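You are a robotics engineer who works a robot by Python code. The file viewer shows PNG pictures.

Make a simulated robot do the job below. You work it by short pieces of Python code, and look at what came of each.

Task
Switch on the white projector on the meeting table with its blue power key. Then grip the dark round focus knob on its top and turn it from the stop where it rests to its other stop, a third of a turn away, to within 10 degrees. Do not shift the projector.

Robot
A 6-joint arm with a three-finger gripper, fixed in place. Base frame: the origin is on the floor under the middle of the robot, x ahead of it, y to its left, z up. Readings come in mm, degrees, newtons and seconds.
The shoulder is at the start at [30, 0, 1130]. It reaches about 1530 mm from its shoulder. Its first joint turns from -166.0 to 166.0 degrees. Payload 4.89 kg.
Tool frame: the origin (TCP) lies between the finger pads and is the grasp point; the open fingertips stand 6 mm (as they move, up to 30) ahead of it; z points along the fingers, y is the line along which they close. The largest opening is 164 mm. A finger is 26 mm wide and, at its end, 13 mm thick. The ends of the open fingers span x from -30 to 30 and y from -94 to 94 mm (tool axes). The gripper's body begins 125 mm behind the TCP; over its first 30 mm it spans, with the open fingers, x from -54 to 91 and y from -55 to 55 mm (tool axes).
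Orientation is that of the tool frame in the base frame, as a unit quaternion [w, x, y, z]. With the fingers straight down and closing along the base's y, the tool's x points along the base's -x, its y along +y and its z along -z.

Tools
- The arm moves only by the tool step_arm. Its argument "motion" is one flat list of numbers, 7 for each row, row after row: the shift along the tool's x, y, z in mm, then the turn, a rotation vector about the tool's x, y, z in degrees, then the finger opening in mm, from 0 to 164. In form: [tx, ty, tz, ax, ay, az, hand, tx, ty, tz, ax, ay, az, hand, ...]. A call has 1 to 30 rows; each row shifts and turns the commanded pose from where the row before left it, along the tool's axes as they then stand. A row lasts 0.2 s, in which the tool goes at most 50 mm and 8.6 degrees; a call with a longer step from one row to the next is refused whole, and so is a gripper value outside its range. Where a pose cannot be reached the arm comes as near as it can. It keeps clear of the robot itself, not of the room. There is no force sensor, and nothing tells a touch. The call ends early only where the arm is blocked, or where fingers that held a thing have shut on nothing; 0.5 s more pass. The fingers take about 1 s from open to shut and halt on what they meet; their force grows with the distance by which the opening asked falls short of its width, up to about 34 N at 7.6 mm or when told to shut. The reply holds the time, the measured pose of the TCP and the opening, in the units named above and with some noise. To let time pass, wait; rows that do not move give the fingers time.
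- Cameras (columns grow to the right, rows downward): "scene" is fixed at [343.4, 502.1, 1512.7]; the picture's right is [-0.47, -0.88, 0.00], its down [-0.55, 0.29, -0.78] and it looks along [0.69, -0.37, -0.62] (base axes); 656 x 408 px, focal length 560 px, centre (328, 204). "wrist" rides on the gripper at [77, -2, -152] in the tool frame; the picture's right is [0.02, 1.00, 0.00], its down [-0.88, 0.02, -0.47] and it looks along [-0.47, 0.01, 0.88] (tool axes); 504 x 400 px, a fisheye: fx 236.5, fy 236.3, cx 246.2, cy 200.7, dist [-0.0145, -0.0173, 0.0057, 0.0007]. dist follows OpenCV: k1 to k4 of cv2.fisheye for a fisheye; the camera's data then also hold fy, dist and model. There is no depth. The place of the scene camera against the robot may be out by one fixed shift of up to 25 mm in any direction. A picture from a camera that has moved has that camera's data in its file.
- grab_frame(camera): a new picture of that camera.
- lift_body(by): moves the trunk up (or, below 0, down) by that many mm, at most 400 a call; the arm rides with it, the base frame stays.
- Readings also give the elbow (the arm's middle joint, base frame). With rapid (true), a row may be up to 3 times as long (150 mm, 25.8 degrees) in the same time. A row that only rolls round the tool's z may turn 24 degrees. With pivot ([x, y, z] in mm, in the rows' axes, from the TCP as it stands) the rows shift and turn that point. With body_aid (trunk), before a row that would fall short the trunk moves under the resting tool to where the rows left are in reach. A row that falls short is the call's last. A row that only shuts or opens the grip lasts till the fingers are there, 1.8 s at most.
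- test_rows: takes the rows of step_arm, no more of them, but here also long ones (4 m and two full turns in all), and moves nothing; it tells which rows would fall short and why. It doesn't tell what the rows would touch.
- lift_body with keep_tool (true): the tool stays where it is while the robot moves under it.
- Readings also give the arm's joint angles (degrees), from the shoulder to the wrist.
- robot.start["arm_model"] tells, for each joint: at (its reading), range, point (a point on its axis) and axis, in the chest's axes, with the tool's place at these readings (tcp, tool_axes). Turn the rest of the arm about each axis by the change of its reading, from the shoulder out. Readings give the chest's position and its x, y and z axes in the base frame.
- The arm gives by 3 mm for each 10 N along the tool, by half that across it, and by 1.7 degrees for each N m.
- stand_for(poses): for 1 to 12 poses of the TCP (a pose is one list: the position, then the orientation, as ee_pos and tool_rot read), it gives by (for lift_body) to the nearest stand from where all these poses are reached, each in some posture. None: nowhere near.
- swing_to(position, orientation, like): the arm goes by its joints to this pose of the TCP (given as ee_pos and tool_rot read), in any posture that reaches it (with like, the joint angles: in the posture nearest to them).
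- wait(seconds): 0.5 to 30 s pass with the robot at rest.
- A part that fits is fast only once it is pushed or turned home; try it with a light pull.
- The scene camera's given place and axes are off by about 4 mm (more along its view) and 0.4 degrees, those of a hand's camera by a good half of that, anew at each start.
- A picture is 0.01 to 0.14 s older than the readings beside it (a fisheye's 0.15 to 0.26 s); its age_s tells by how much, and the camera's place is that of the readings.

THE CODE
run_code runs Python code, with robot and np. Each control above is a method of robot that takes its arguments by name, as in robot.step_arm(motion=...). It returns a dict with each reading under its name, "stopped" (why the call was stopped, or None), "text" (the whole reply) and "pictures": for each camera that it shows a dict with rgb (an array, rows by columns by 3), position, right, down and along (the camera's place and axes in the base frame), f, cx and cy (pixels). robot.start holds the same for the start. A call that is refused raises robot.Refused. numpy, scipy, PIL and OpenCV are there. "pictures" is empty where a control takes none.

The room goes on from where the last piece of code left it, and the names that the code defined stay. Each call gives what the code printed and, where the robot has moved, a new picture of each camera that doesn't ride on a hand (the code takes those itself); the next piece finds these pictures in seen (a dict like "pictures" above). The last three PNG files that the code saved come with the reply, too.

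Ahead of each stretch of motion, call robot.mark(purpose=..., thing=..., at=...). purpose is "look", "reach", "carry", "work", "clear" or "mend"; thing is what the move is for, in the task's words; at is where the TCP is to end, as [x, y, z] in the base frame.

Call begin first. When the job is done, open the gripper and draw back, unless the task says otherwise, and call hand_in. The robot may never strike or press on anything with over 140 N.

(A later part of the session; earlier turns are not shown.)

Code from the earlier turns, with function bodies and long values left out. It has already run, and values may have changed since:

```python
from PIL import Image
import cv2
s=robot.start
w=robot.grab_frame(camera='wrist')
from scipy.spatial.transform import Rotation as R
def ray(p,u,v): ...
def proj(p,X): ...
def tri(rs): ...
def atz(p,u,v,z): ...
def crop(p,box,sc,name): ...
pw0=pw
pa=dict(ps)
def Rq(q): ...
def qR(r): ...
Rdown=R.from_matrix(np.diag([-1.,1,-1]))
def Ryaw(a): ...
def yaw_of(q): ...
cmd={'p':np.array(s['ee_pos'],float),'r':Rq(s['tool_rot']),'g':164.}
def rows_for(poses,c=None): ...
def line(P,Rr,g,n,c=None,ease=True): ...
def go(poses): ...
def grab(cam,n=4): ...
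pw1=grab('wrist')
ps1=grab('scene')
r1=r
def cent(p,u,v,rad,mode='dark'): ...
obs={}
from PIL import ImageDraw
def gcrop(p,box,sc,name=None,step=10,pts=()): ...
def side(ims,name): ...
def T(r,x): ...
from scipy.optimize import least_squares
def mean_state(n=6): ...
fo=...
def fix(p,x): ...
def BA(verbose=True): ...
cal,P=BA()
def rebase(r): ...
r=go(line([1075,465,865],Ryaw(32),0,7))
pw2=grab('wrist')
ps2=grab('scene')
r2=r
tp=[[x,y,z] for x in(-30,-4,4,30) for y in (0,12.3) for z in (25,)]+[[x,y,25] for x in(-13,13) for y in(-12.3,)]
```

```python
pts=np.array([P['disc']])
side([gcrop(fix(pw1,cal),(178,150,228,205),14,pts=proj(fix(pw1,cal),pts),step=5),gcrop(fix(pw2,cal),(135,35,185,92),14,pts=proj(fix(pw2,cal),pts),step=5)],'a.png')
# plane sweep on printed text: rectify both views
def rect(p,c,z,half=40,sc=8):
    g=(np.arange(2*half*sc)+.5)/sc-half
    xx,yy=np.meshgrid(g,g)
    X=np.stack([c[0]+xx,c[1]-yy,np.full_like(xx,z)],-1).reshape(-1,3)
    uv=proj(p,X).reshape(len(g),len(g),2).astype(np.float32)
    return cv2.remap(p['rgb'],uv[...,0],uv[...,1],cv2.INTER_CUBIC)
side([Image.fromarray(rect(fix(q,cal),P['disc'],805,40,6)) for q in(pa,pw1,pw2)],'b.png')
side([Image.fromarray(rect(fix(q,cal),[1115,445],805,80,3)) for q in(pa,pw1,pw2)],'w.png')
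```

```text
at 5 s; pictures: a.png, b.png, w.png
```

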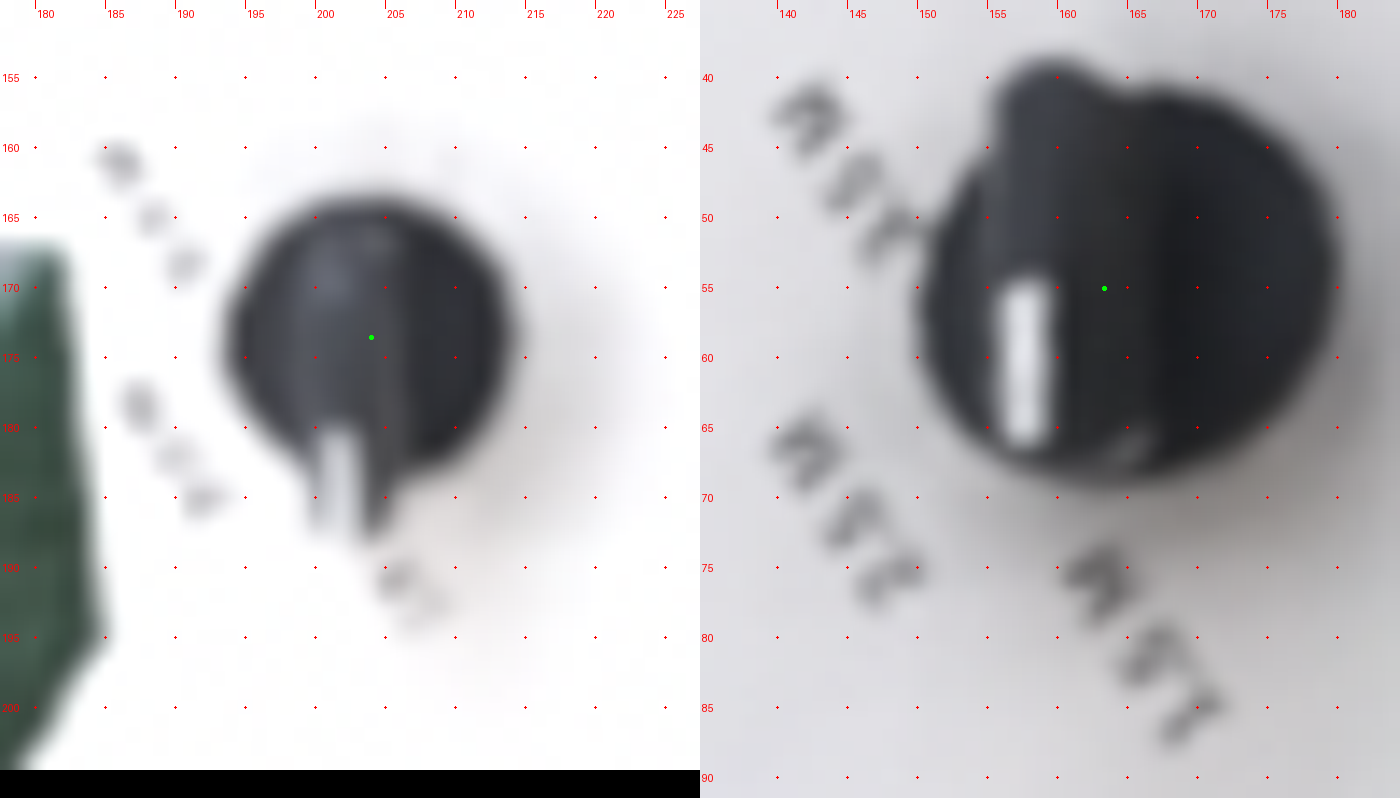

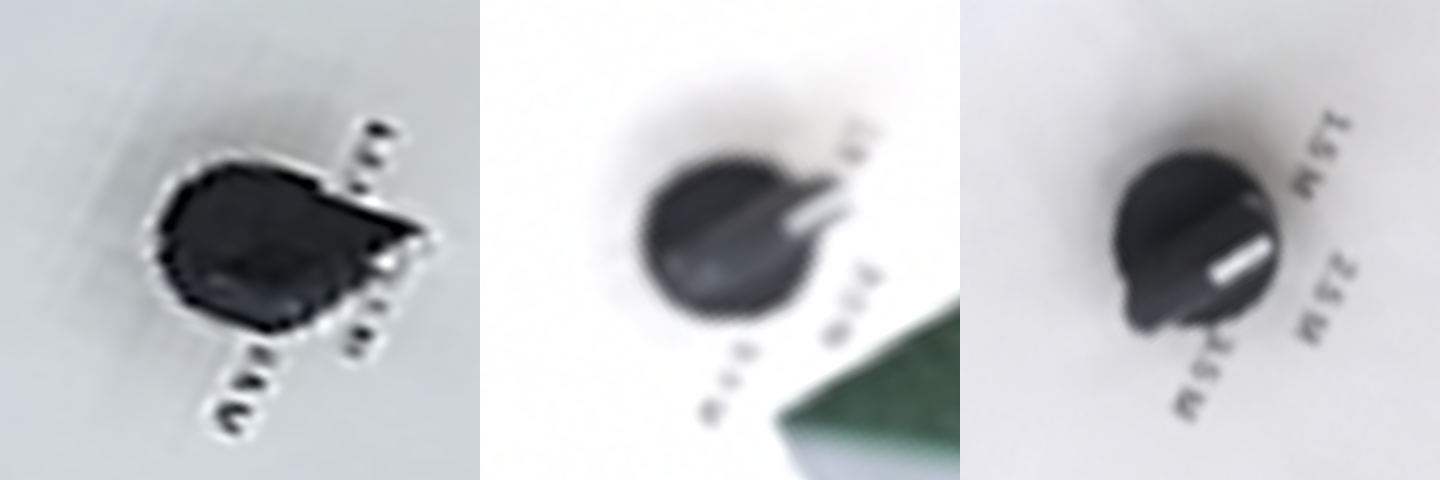

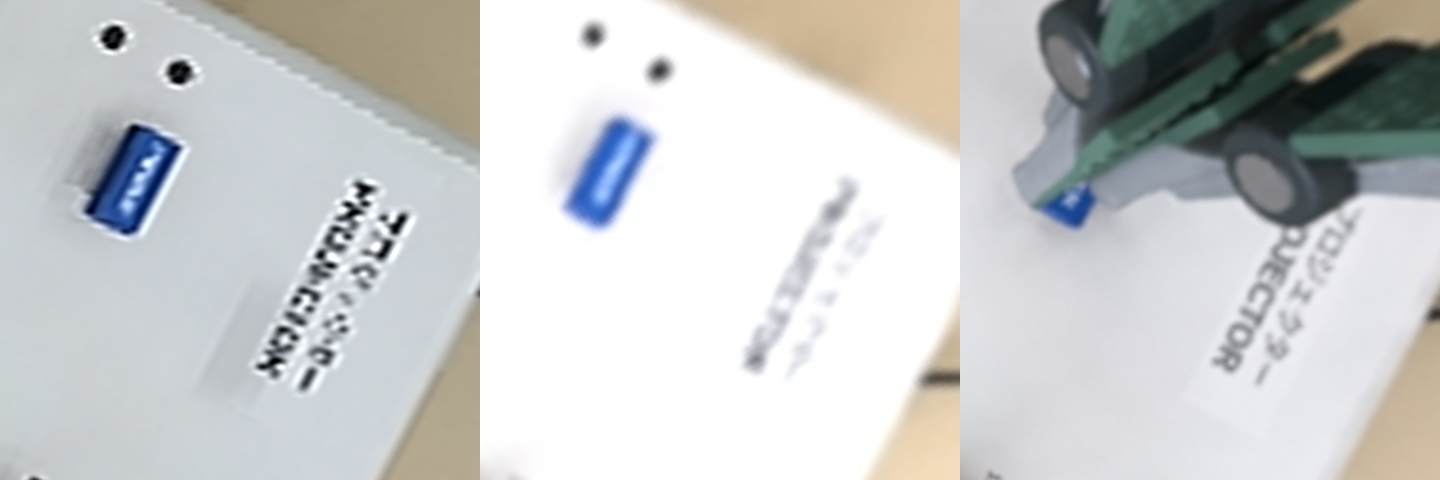

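```python
pw2['st']=r2
obs['disc'].append((pw2,(165,54.8)))
obs['M35']=[(pa,(244.8,278.3)),(pw1,(186,161)),(pw2,(142.3,43))]
obs['M25']=[(pa,(233.8,273)),(pw1,(187.4,178.5)),(pw2,(142,66.6))]
obs['M15']=[(pw1,(205.8,191)),(pw2,(162.8,76.2))]
obs['stripe_in']=[(pw1,(201.6,180)),(pw2,(157.8,54.4))]
obs['stripe_out']=[(pw1,(201.8,188.3)),(pw2,(157.7,66.4))]
def from_rect(q,c,z,half,sc,x,y): return tuple(proj(fix(q,cal),[c[0]+x/sc-half,c[1]-(y/sc-half),z]))
obs['R']=[(pa,from_rect(pa,[1115,445],805,80,3,270,364)),(pw1,from_rect(pw1,[1115,445],805,80,3,755-480,363)),(pw2,from_rect(pw2,[1115,445],805,80,3,1225-960,362))]
obs['stain'].append((pw2,(11.5,138)))
fo+=[(ps2,r2,-30,12.3,'c',(128.7,268.6)),(ps2,r2,30,12.3,'c',(155.3,281.5)),(ps2,r2,30,0,'c',(161.2,278)),(pw2,r2,30,0,'c',(244,144.5)),(pw2,r2,13,0,'c',(243.5,165))]
def BA2(verbose=False):
    keys=list(obs);zk=sorted(set(f[4] for f in fo))
    sts=[]
    for k in keys:
        for c,uv in obs[k]:
            if 'st' in c and not any(c is q for q in sts): sts.append(c)
    idx={id(c['st']):i for i,c in enumerate(sts)}
    # nominal camera in tool
    Rc=R.concatenate([Rq(c['st']['tool_rot']).inv()*R.from_matrix(np.array([c['right'],c['down'],c['along']]).T) for c in sts]).mean()
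    tc=np.array([77,-2,-152.])
    n1=12+len(zk);n0=n1+6*len(sts)
    x0=np.concatenate([np.zeros(12),[20]*len(zk),np.zeros(6*len(sts))]+[tri([ray(c,*uv) for c,uv in obs[k]])[0] for k in keys])
    def pose(st,x):
        d=x[n1+6*idx[id(st)]:][:6]
        return np.array(st['ee_pos'])+d[:3],R.from_rotvec(d[3:],degrees=True)*Rq(st['tool_rot'])
    def cam(c,x):
        if 'st' not in c: return fix(c,x)
        p,r=pose(c['st'],x);q=dict(c);q['position']=p+r.apply(tc);q['right'],q['down'],q['along']=(r*Rc).as_matrix().T
        return fix(q,x)
    def res(x):
        o=[x[0:3]/14,x[3:6]/.3,x[6:9]/2,x[9:12]/.2,[(x[12+zk.index('o')]-6)/.5]]
        cs={}
        def cc(c):
            if id(c) not in cs: cs[id(c)]=cam(c,x)
            return cs[id(c)]
        for i,c in enumerate(sts):
            d=x[n1+6*i:][:6];o+=[d[:3]/.8,d[3:]/.15]
            p,r=pose(c['st'],x)
            rm=R.from_matrix(np.array([c['right'],c['down'],c['along']]).T)*Rc.inv()
            o+=[(p+r.apply(tc)-c['position'])/.8,(r*rm.inv()).as_rotvec(degrees=True)/.15]
        for i,k in enumerate(keys):
            for c,uv in obs[k]: o.append((proj(cc(c),x[n0+3*i:n0+3*i+3])-uv)/(1.5 if k in('stain','penend') else .4))
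        for c,st,a,b,z,uv in fo:
            p,r=pose(st,x);o.append((proj(cc(c),p+r.apply([a,b,x[12+zk.index(z)]]))-uv)/1.0)
        return np.concatenate(o)
    S=least_squares(res,x0);x=S.x;sd=np.sqrt(np.diag(np.linalg.inv(S.jac.T@S.jac)))
    P={k:x[n0+3*i:n0+3*i+3] for i,k in enumerate(keys)}
    print('cal',x[:12].round(2),dict(zip(zk,x[12:n1].round(1))),sd[12:n1],'cost',S.cost,len(S.fun))
    for c in sts:
        p,r=pose(c['st'],x);print('pose',p,yaw_of(qR(r)))
    for i,k in enumerate(keys): print(k,P[k],sd[n0+3*i:n0+3*i+3])
    if verbose: print(S.fun)
    return x[:12],P,(lambda c:cam(c,x))
cal,P,C=BA2(True)
d=P['stripe_out']-P['stripe_in'];print(np.degrees(np.arctan2(d[1],d[0])))
print('key text',tri([ray(C(pa),151.2,285.5),ray(C(pw1),257.7,242.2)]))
```

```text
cal [-11.4  -5.7   6.2  -0.3  -0.2  -0.3   1.9   0.5   3.    0.1  -0.1   0.2] {'a': np.float64(22.3), 'c': np.float64(24.3), 'o': np.float64(5.8)} [1.1 1.5 0.5] cost 23.822402176133902 163
pose [963.7 372.8 941. ] [31.9  0.2 -0.3]
pose [ 629.7   36.8 1024.5] [-0.1 -0.  -0. ]
pose [1075.4  465.6  868.2] [32.2 -0.2  0.1]
led1 [1093.6  501.6  804. ] [1.5 0.9 2.1]
led2 [1071.5  513.3  804. ] [1.4 0.9 2. ]
key [1074.4  465.4  807.9] [1.5 0.9 2.1]
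stain [1286.9   41.   716.3] [5.5 4.2 5.4]
pengrip [1127.2  -32.6  721.1] [2.1 1.7 2.3]
penend [1218.   -84.5  720.3] [7.3 5.6 7.1]
disc [1023.5  346.9  806.1] [0.7 0.6 1.4]
M35 [1022.4  317.8  803.1] [0.8 0.7 1.5]
M25 [1042.9  330.8  803.9] [0.8 0.7 1.6]
M15 [1040.1  359.5  816.1] [0.8 0.7 1.8]
stripe_in [1024.7  347.6  824.2] [0.7 0.7 1.7]
stripe_out [1033.9  353.3  825. ] [0.8 0.7 1.7]
R [1124.1  404.5  804.5] [1.5 0.7 2.3]
[-0.8 -0.4  0.4 -1.  -0.5 -0.9  0.9  0.2  1.5  0.2 -0.7  1.  -0.3  0.5
  0.1  0.2 -0.2  0.4 -0.2 -0.1 -0.1 -0.6 -0.4 -0.1  0.3  0.1  0.7 -0.8
 -0.2 -0.1  0.3 -0.3 -0.7  0.5 -0.1 -0.1 -0.6 -1.   0.8 -0.2 -0.3 -0.5
 -0.5  0.7 -0.8  0.9 -0.1 -0.  -0.1 -0.1 -0.1  0.  -0.1 -0.1 -0.1 -0.
 -0.1  0.3  0.3  0.   0.4  0.   0.3  0.   0.2 -0.  -0.1 -0.1  0.2  0.4
 -0.1  0.3 -0.1  0.1  0.3 -0.3  0.3 -0.3  0.2 -0.2 -0.1 -0.4 -0.3 -0.4
  0.1  0.4 -0.4 -0.2  0.1 -0.1  0.6 -0.4  0.5  0.  -0.3 -0.7  0.5 -0.4
  0.  -0.1 -0.2 -1.8  0.7  1.2 -0.4  0.1 -0.  -0.   0.   0.7 -0.3 -0.5
  0.2 -0.1 -0.8  0.8 -1.2 -0.2  0.5  0.3  0.2  0.2 -0.7  0.3  1.  -0.8
 -1.  -0.1 -0.1  0.2 -0.1  0.6  0.2  0.4 -0.2  0.6 -0.5 -0.2 -0.8 -0.
  0.8 -0.2 -0.5 -0.4  0.   0.4 -0.8 -0.  -0.5 -0.7 -0.7 -0.9  1.9 -0.1
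  0.5  0.2  0.9 -0.4 -0.3  1.4  0.3  1.5  0.8]
32.24862815216459
key text (array([1074.4,  466. ,  810.5]), [0.2, 0.2])
at 5 s; pictures: none, as the robot has not moved
```

```python
del obs['M15']
cmd.update(p=np.array([1075.4,465.6,868.2]),r=Ryaw(32),g=0)
robot.mark(purpose='work',thing='blue power key',at=[1074.5,466,828.5])
r=go([([1074.5+.9*a,466-.4*a,z],Ryaw(32),0) for a,z in[(.7,857),(.3,845),(0,837),(0,832),(0,828.5)]])
pw3=grab('wrist',2);ps3=grab('scene',2);r3=r
crop(pw3,(0,0,504,400),2,'w.png')
crop(ps3,(90,220,300,370),6,'a.png')
print(pw3['position'],T(r3,[77,-2,-152]))
```

```text
t: 6.4
ee_pos: [1073.8, 465.1, 835.2]
tool_rot: [0.003, -0.278, 0.961, 0.001]
opening: 0.0
joint angles: [-24.0, 67.1, 0.0, 114.9, 0.1, 89.6, -8.2]
elbow: [527.2, 221.5, 1363.9]
joints allow a turn about the tool's z of: [180.0, -160.0]
trunk travel left (down, up): [-177.0, 213.0]
chest position: [0.7, 0.6, 1129.4]
chest axes: [[1.0, 0.0, 0.0005], [0.0, 1.0, 0.0002], [-0.0005, -0.0002, 1.0]]
stopped None cmd [1074.5  466.   828.5] ypr [32.3 -0.3  0.2]
[1009.2  423.2  985.8] [1009.   421.8  986.7]
at 6 s; pictures: scene, w.png, a.png
```

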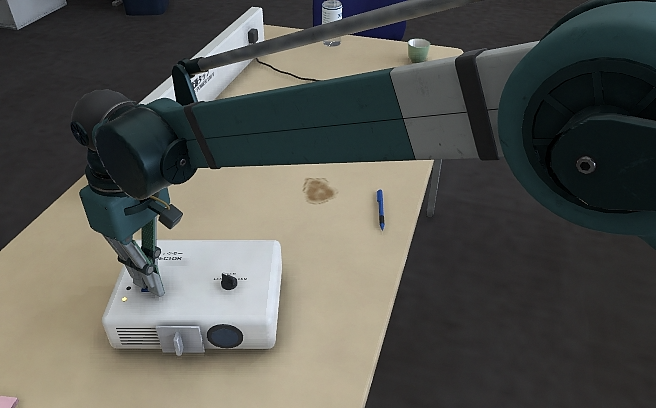

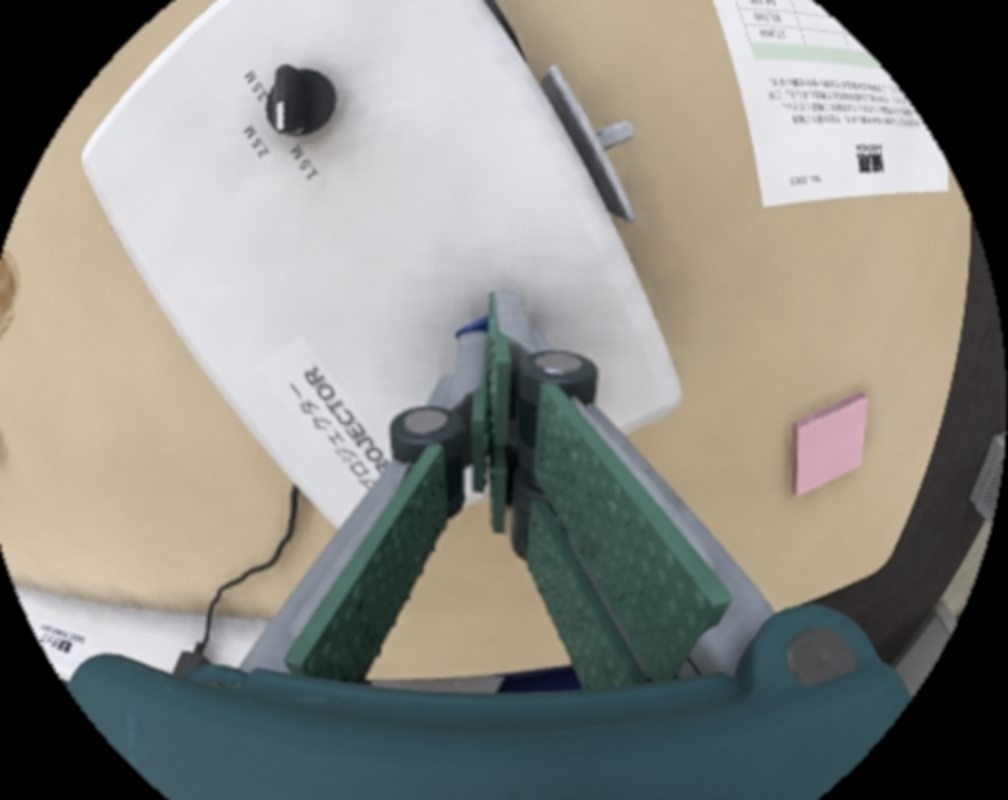

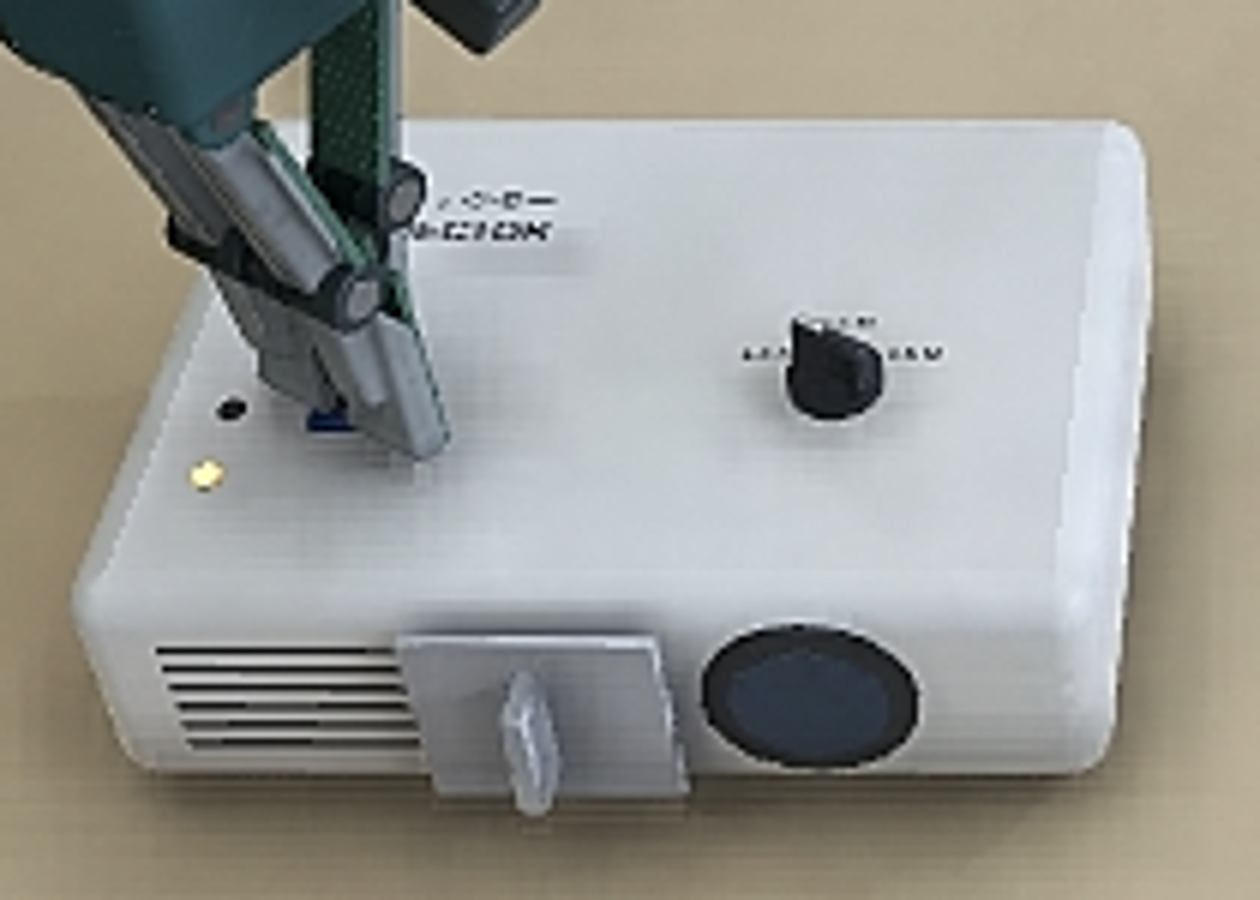

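```python
robot.mark(purpose='reach',thing='focus knob',at=[1023.5,346.9,862])
A=np.array([1074.5,466]);B=np.array([1023.5,346.9])
poses=[(list(A+(B-A)*u)+[z],Ryaw(32),g) for u,z,g in[(0,843,0),(.06,860,10),(.28,871,22),(.58,875,34),(.86,871,40),(1,862,40)]]
r=go(poses)
pw4=grab('wrist');ps4=grab('scene');r4=r;pw4['st']=r4
crop(pw4,(0,0,504,400),2,'w.png')
crop(ps4,(90,220,300,370),6,'a.png')
print(pw4['position'],T(r4,[77,-2,-152]))
gcrop(fix(pw4,cal),(200,130,290,210),11,'b.png',step=5,pts=proj(fix(pw4,cal),np.array([P[k] for k in('disc','stripe_in','stripe_out')])))
```

```text
t: 8.0
ee_pos: [1022.6, 345.7, 862.6]
tool_rot: [0.005, -0.277, 0.961, 0.004]
opening: 40.0
joint angles: [-19.0, 56.0, 0.0, 123.5, 0.4, 89.3, -13.2]
elbow: [497.3, 161.1, 1463.1]
joints allow a turn about the tool's z of: [180.0, -160.0]
trunk travel left (down, up): [-177.0, 213.0]
chest position: [1.2, 0.9, 1129.2]
chest axes: [[1.0, 0.0, 0.0], [0.0, 1.0, -0.0001], [0.0, 0.0001, 1.0]]
stopped None cmd [1023.5  346.9  862. ] ypr [32.2 -0.4  0.6]
[ 957.2  301.4 1012.6] [ 957.4  301.4 1013.7]
at 8 s; pictures: scene, w.png, a.png, b.png
```

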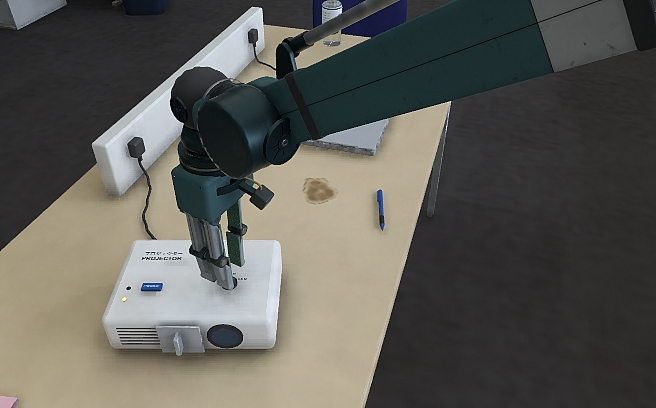

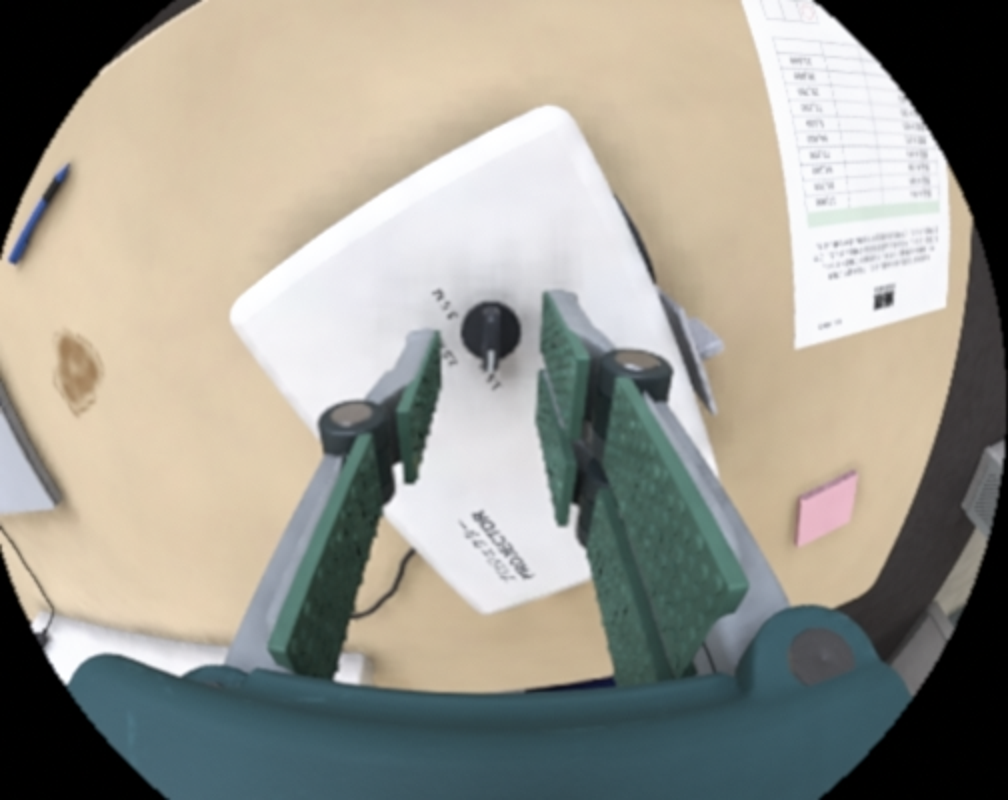

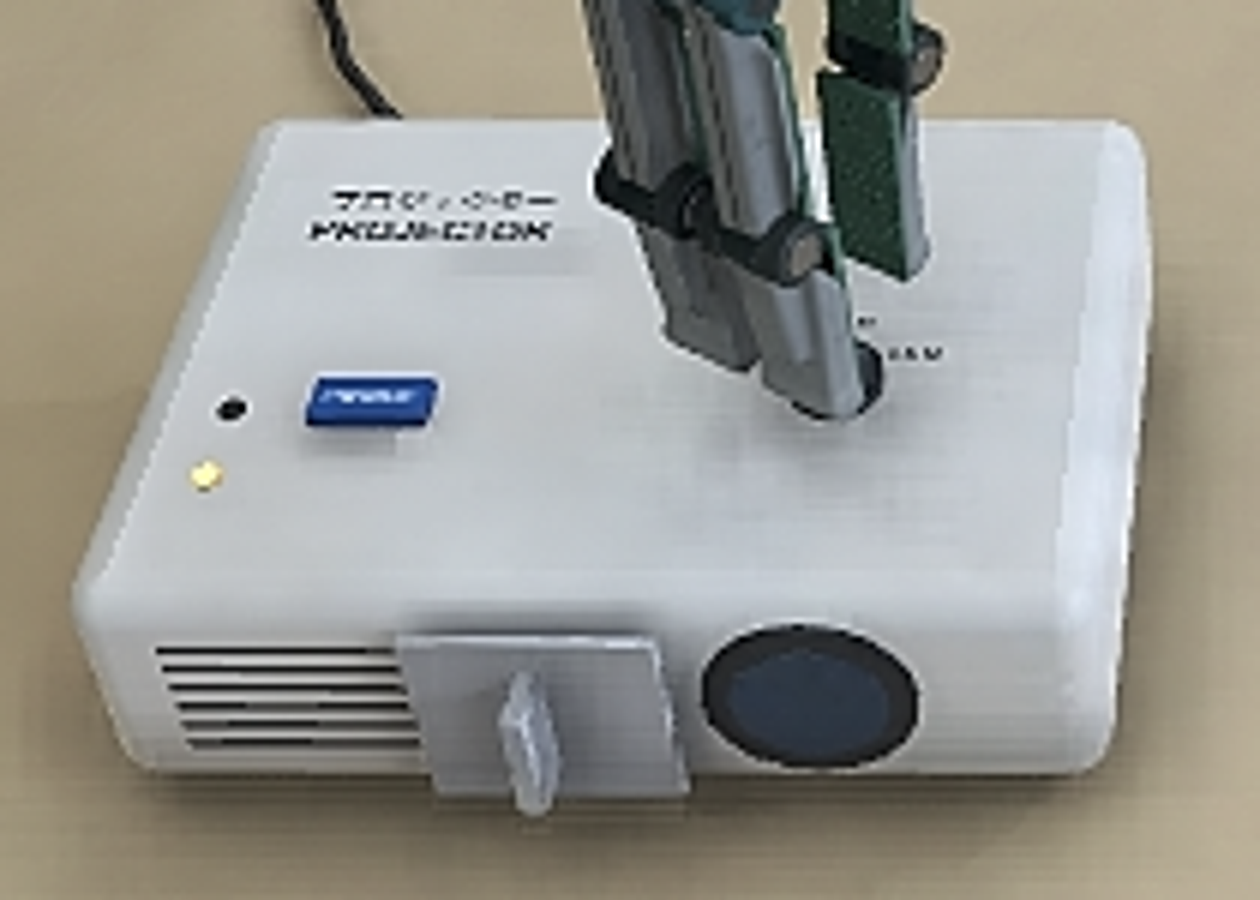

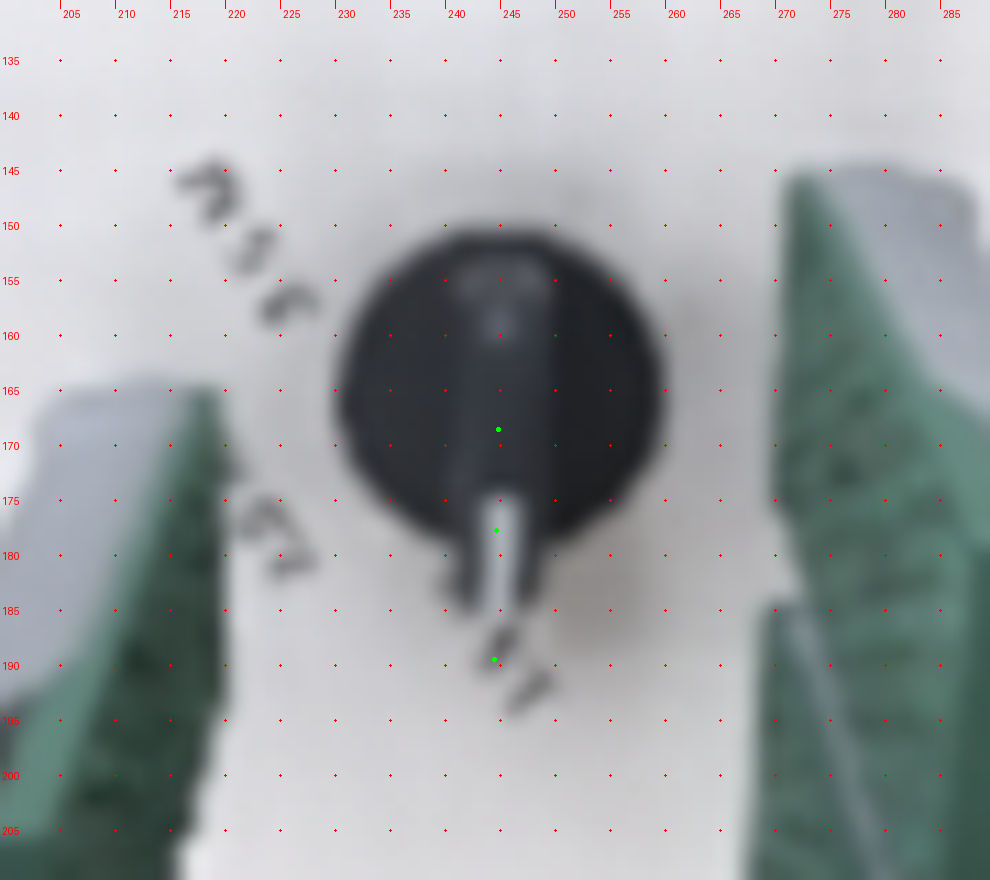

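```python
obs['disc'].append((pw4,(245,165.2)))
obs['stripe_in'].append((pw4,(245.2,174.4)))
obs['M35'].append((pw4,(219,146.7)))
obs['stain'].append((pw4,cent(pw4,39,186,22)))
obs['pengrip'].append((pw4,(26.3,95.5)))
fo+=[(pw4,r4,13,-20,'d',(219.5,164)),(pw4,r4,30,20,'d',(270.7,144.7))]
cal,P,C=BA2()
def Rj(st):
    j=st['joint angles'];return R.from_euler('ZXYZ',[-j[0],j[4],j[5]-90,-j[6]],degrees=True)*Rdown
for st in(s,r1,r2,r3,r4): print(yaw_of(qR(Rj(st))).round(2),yaw_of(st['tool_rot']).round(2))
Rc0=Rq(s['tool_rot']).inv()*R.from_matrix(np.array([pw0['right'],pw0['down'],pw0['along']]).T)
for c in(pw1,pw2,pw3,pw4): print('cam',yaw_of(qR(R.from_matrix(np.array([c['right'],c['down'],c['along']]).T)*Rc0.inv())))
w=robot.wait(seconds=3);print(w['text'],yaw_of(w['tool_rot']))
ps5=grab('scene',2);crop(ps5,(90,220,300,370),6,'a.png')
pw5=grab('wrist');pw5['st']=w
gcrop(fix(pw5,cal),(200,130,290,210),11,'b.png',step=5,pts=proj(fix(pw5,cal),np.array([P[k] for k in('disc','stripe_in','stripe_out')])))
side([gcrop(pw3,(115,25,175,95),11,step=5),gcrop(ps4,(190,230,260,300),11,step=5)],'w.png')
```

```text
cal [-12.2  -6.5   6.8  -0.4  -0.1  -0.3   2.    0.8   3.1   0.2  -0.2   0.2] {'a': np.float64(22.5), 'c': np.float64(25.0), 'd': np.float64(27.7), 'o': np.float64(5.9)} [1.1 1.5 2.1 0.5] cost 28.34113001774609 185
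pose [963.1 372.5 940.7] [31.9  0.3 -0.3]
pose [ 629.5   36.7 1024.4] [-0.1  0.  -0. ]
pose [1075.   465.3  868. ] [32.1 -0.1  0.1]
pose [1023.7  346.4  862.6] [32.2 -0.5  0.6]
led1 [1092.6  501.   803.1] [1.5 0.9 2. ]
led2 [1070.6  512.7  803.2] [1.4 0.9 1.9]
key [1073.5  464.8  807.1] [1.4 0.8 2. ]
stain [1285.    40.2  715.6] [5.4 4.1 5.2]
pengrip [1125.6  -33.   720.3] [1.6 1.5 2. ]
penend [1216.1  -84.8  719.7] [7.2 5.5 7.1]
disc [1022.7  346.3  805. ] [0.6 0.5 1.3]
M35 [1021.5  317.   801.9] [0.7 0.5 1.4]
M25 [1042.2  330.2  802.9] [0.8 0.6 1.5]
stripe_in [1023.9  347.1  823.5] [0.6 0.5 1.4]
stripe_out [1033.2  352.8  824.1] [0.7 0.6 1.7]
R [1124.1  404.   802.7] [1.4 0.6 2.2]
Traceback (most recent call last):
  File "code13", line 11, in <module>
    for st in(s,r1,r2,r3,r4): print(yaw_of(qR(Rj(st))).round(2),yaw_of(st['tool_rot']).round(2))
                                              ~~^^^^
  File "code13", line 10, in Rj
    j=st['joint angles'];return R.from_euler('ZXYZ',[-j[0],j[4],j[5]-90,-j[6]],degrees=True)*Rdown
                                ~~~~~~~~~~~~^^^^^^^^^^^^^^^^^^^^^^^^^^^^^^^^^^^^^^^^^^^^^^^^
ValueError: Expected axis specification to be a non-empty string of upto 3 characters, got ZXYZ
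at 8 s; pictures: none, as the robot has not moved
```

```python
def Rj(st):
    j=st['joint angles'];return R.from_euler('ZXY',[-j[0],j[4],j[5]-90],degrees=True)*R.from_euler('z',-j[6],degrees=True)*Rdown
for st in(s,r1,r2,r3,r4): print(yaw_of(qR(Rj(st))).round(2),yaw_of(st['tool_rot']).round(2))
Rc0=Rq(s['tool_rot']).inv()*R.from_matrix(np.array([pw0['right'],pw0['down'],pw0['along']]).T)
for c in(pw1,pw2,pw3,pw4): print('cam',yaw_of(qR(R.from_matrix(np.array([c['right'],c['down'],c['along']]).T)*Rc0.inv())))
w=robot.wait(seconds=2);print(w['text'],yaw_of(w['tool_rot']))
ps5=grab('scene',2);crop(ps5,(90,220,300,370),6,'a.png')
pw5=grab('wrist');pw5['st']=w
print(pw5['position'])
gcrop(fix(pw5,cal),(200,130,290,210),11,'b.png',step=5,pts=proj(fix(pw5,cal),np.array([P[k] for k in('disc','stripe_in','stripe_out')])))
side([gcrop(pw3,(115,25,175,95),11,step=5),gcrop(ps4,(190,230,260,300),11,step=5)],'w.png')
```

```text
[ 0.1  0.  -0. ] [-0.1  0.  -0. ]
[31.9  0.2 -0.2] [31.9  0.2 -0.3]
[32.2 -0.1  0. ] [32.3 -0.1  0.1]
[32.2 -0.3  0.2] [32.3 -0.3  0.2]
[32.2 -0.5  0.6] [32.2 -0.4  0.6]
cam [31.7  0.2 -0.3]
cam [32.1 -0.1  0.1]
cam [32.  -0.4  0.4]
cam [32.1 -0.4  0.7]
t: 10.0
ee_pos: [1023.0, 345.9, 862.5]
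tool_rot: [0.003, -0.277, 0.961, 0.002]
opening: 40.0
joint angles: [-19.1, 56.3, 0.0, 123.2, 0.2, 89.8, -13.1]
elbow: [496.2, 162.0, 1458.5]
trunk travel left (down, up): [-177.0, 213.0]
chest position: [1.2, 0.8, 1129.2]
chest axes: [[1.0, 0.0, 0.0], [0.0, 1.0, 0.0], [0.0, 0.0, 1.0]] [32.2 -0.3  0.3]
[ 958.5  302.4 1013.5]
at 10 s; pictures: scene, a.png, b.png, w.png
```

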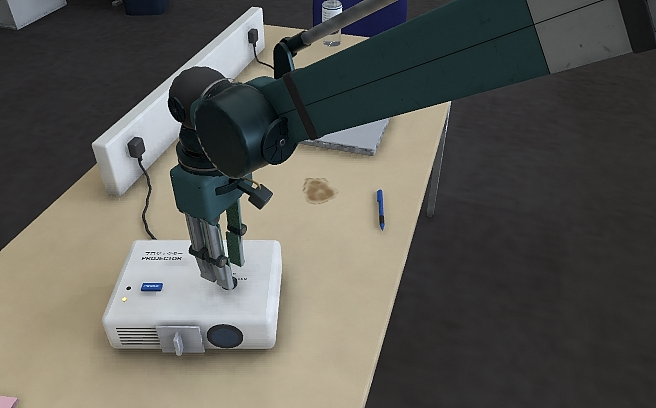

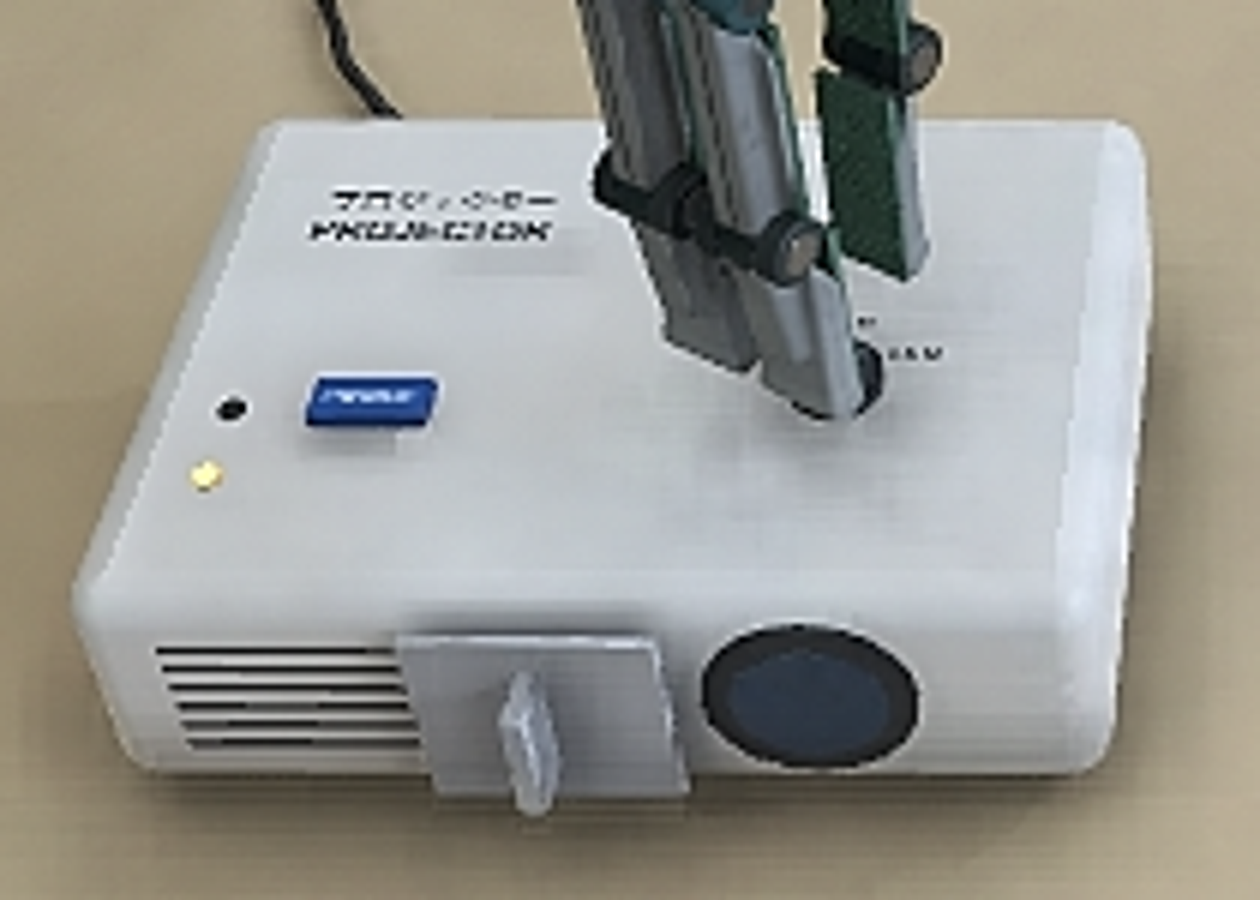

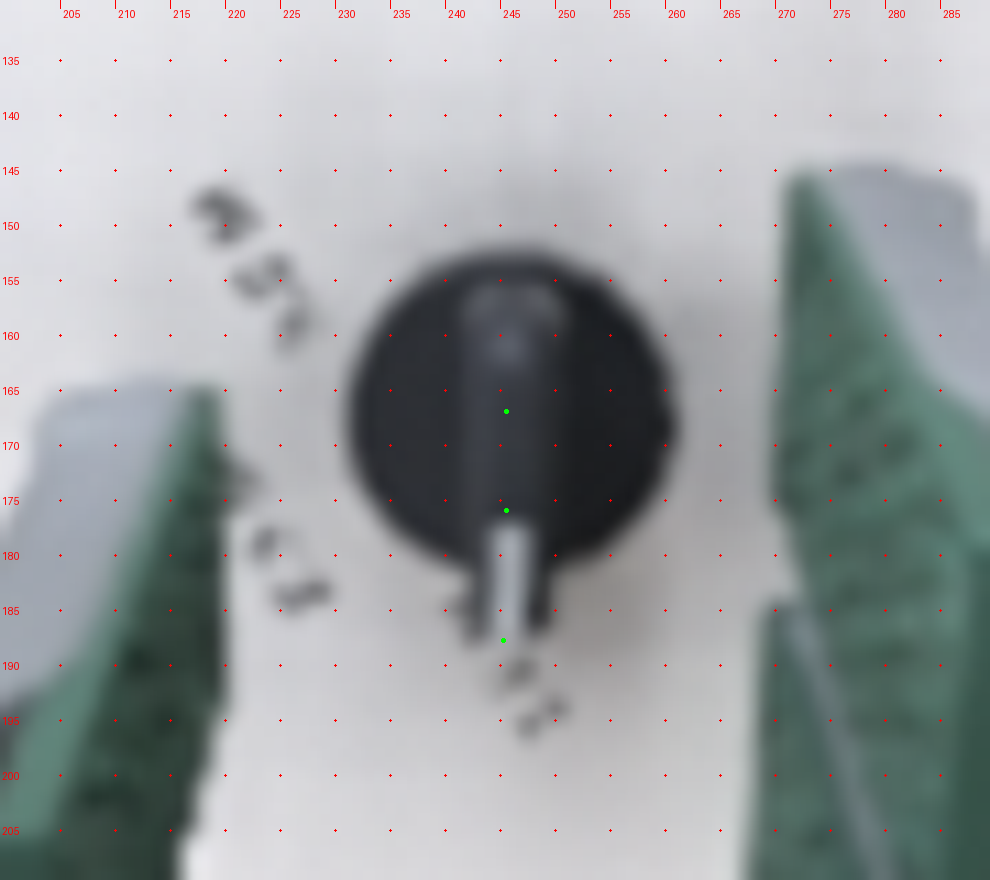

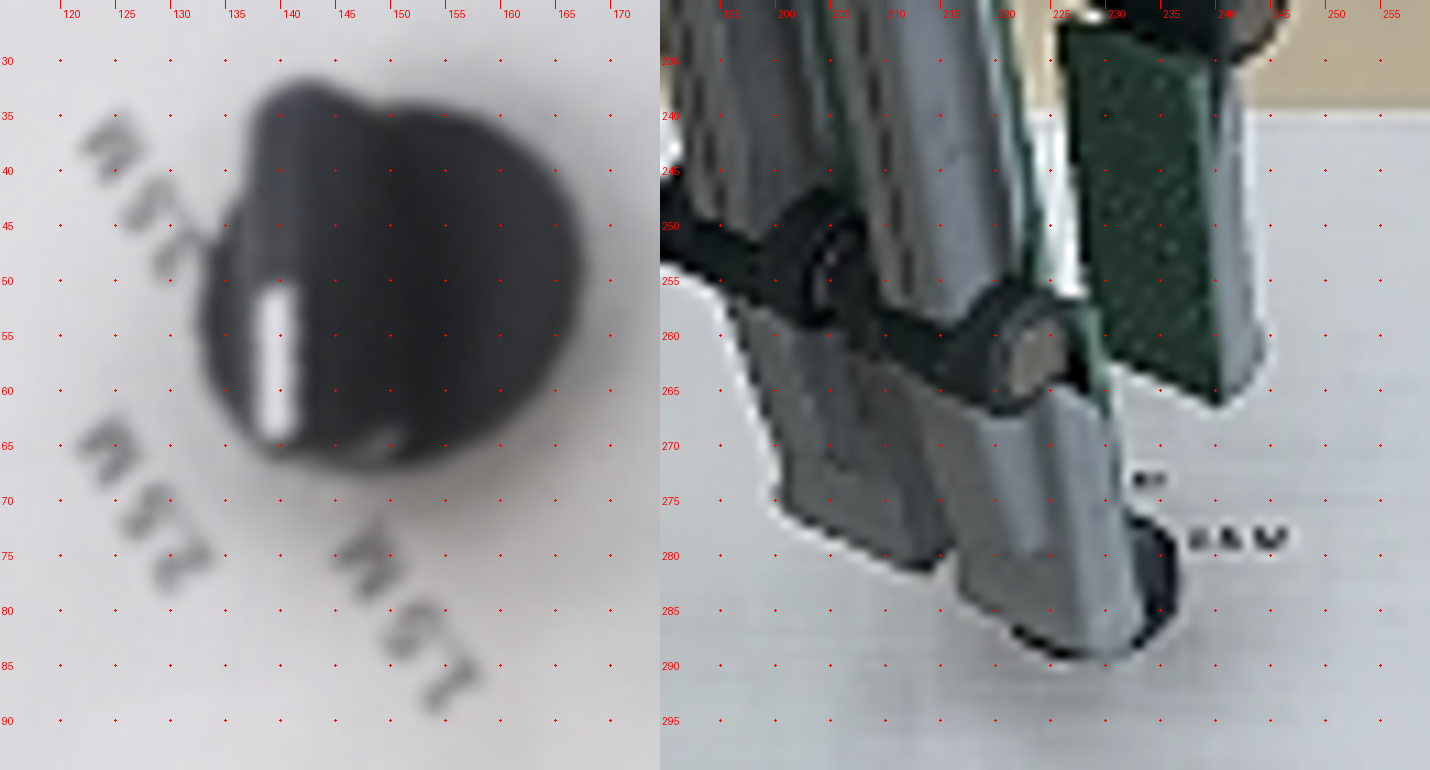

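```python
def lamps():
    q=robot.grab_frame(camera='scene')['pictures']['scene']['rgb'].astype(float)
    return np.array([q[287:290,127:130].mean((0,1)),q[298:301,123:126].mean((0,1)),q[333:341,220:230].mean((0,1))])
L0=lamps();print(L0.ravel());W=[w]
for i in range(8):
    w=robot.wait(seconds=2);W.append(w);L=lamps();print(w['t'],L.ravel(),w['ee_pos'],yaw_of(w['tool_rot']))
    if np.abs(L-L0).max()>40: break
ps5=grab('scene',2);crop(ps5,(90,220,300,370),6,'a.png')
```

```text
[ 23.9  27.2  28.8 247.2 245.6 185.4  45.5  54.8  66.7]
12.0 [171.7 240.8 208.4 247.  245.2 185.4  45.6  54.8  67.2] [1023.0, 345.9, 862.5] [32.2 -0.3  0.3]
at 12 s; pictures: scene, a.png
```

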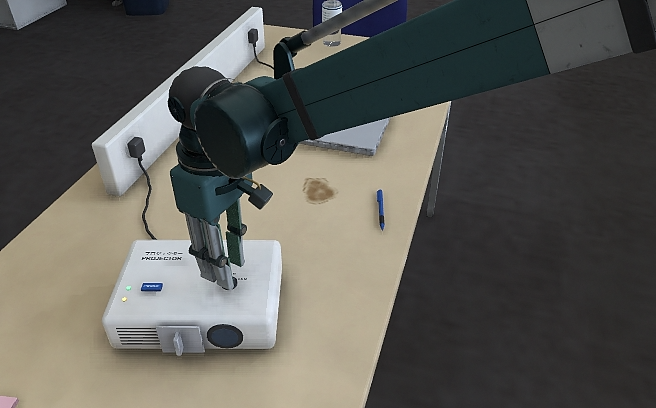

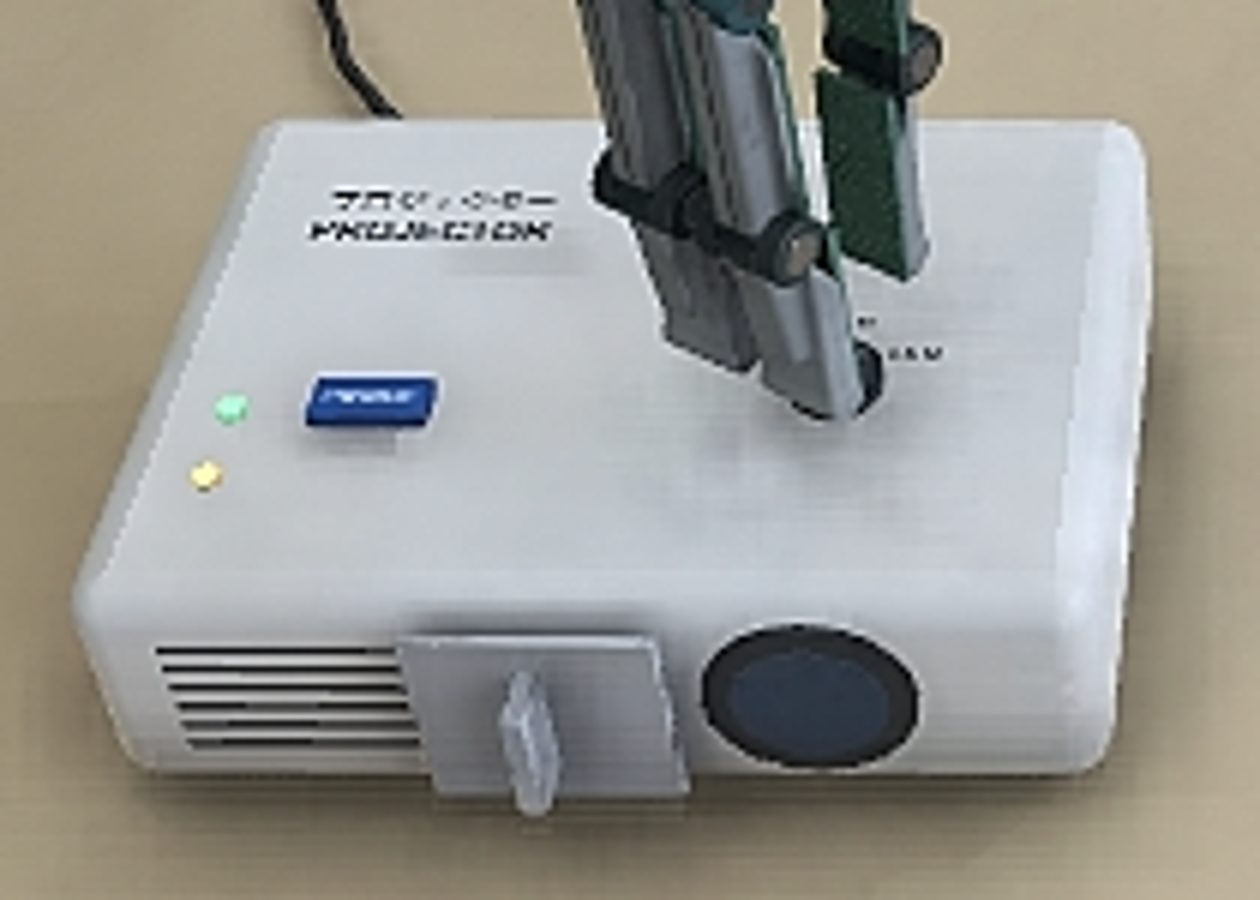

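```python
rebase(w);cmd['g']=40
K=np.array([1022.7,346.3])
robot.mark(purpose='reach',thing='focus knob',at=[1022.7,346.3,839])
poses=line([*K,839],Ryaw(32),24,3)
poses.append((poses[-1][0],poses[-1][1],0))
r=go(poses)
pw6=grab('wrist');ps6=grab('scene');r6=r;pw6['st']=r6
print(pw6['position'],T(r6,[77,-2,-152]))
crop(ps6,(90,220,300,370),6,'a.png')
gcrop(fix(pw6,cal),(195,130,295,225),10,'b.png',step=5,pts=proj(fix(pw6,cal),np.array([P[k] for k in('disc','stripe_in','stripe_out','M35')])))
```

```text
t: 13.7
ee_pos: [1022.9, 346.2, 839.0]
tool_rot: [0.0, -0.277, 0.961, -0.001]
opening: 7.1
joint angles: [-19.3, 57.8, 0.0, 124.5, -0.1, 90.1, -12.8]
elbow: [503.5, 164.9, 1445.8]
joints allow a turn about the tool's z of: [180.0, -160.0]
trunk travel left (down, up): [-177.0, 213.0]
chest position: [1.0, 0.9, 1129.2]
chest axes: [[1.0, 0.0, 0.0002], [0.0, 1.0, -0.0001], [-0.0002, 0.0001, 1.0]]
stopped None cmd [1022.7  346.3  839. ] ypr [32.2 -0.  -0.1]
[959.9 305.  991.6] [958.7 303.8 991. ]
at 14 s; pictures: scene, a.png, b.png
```

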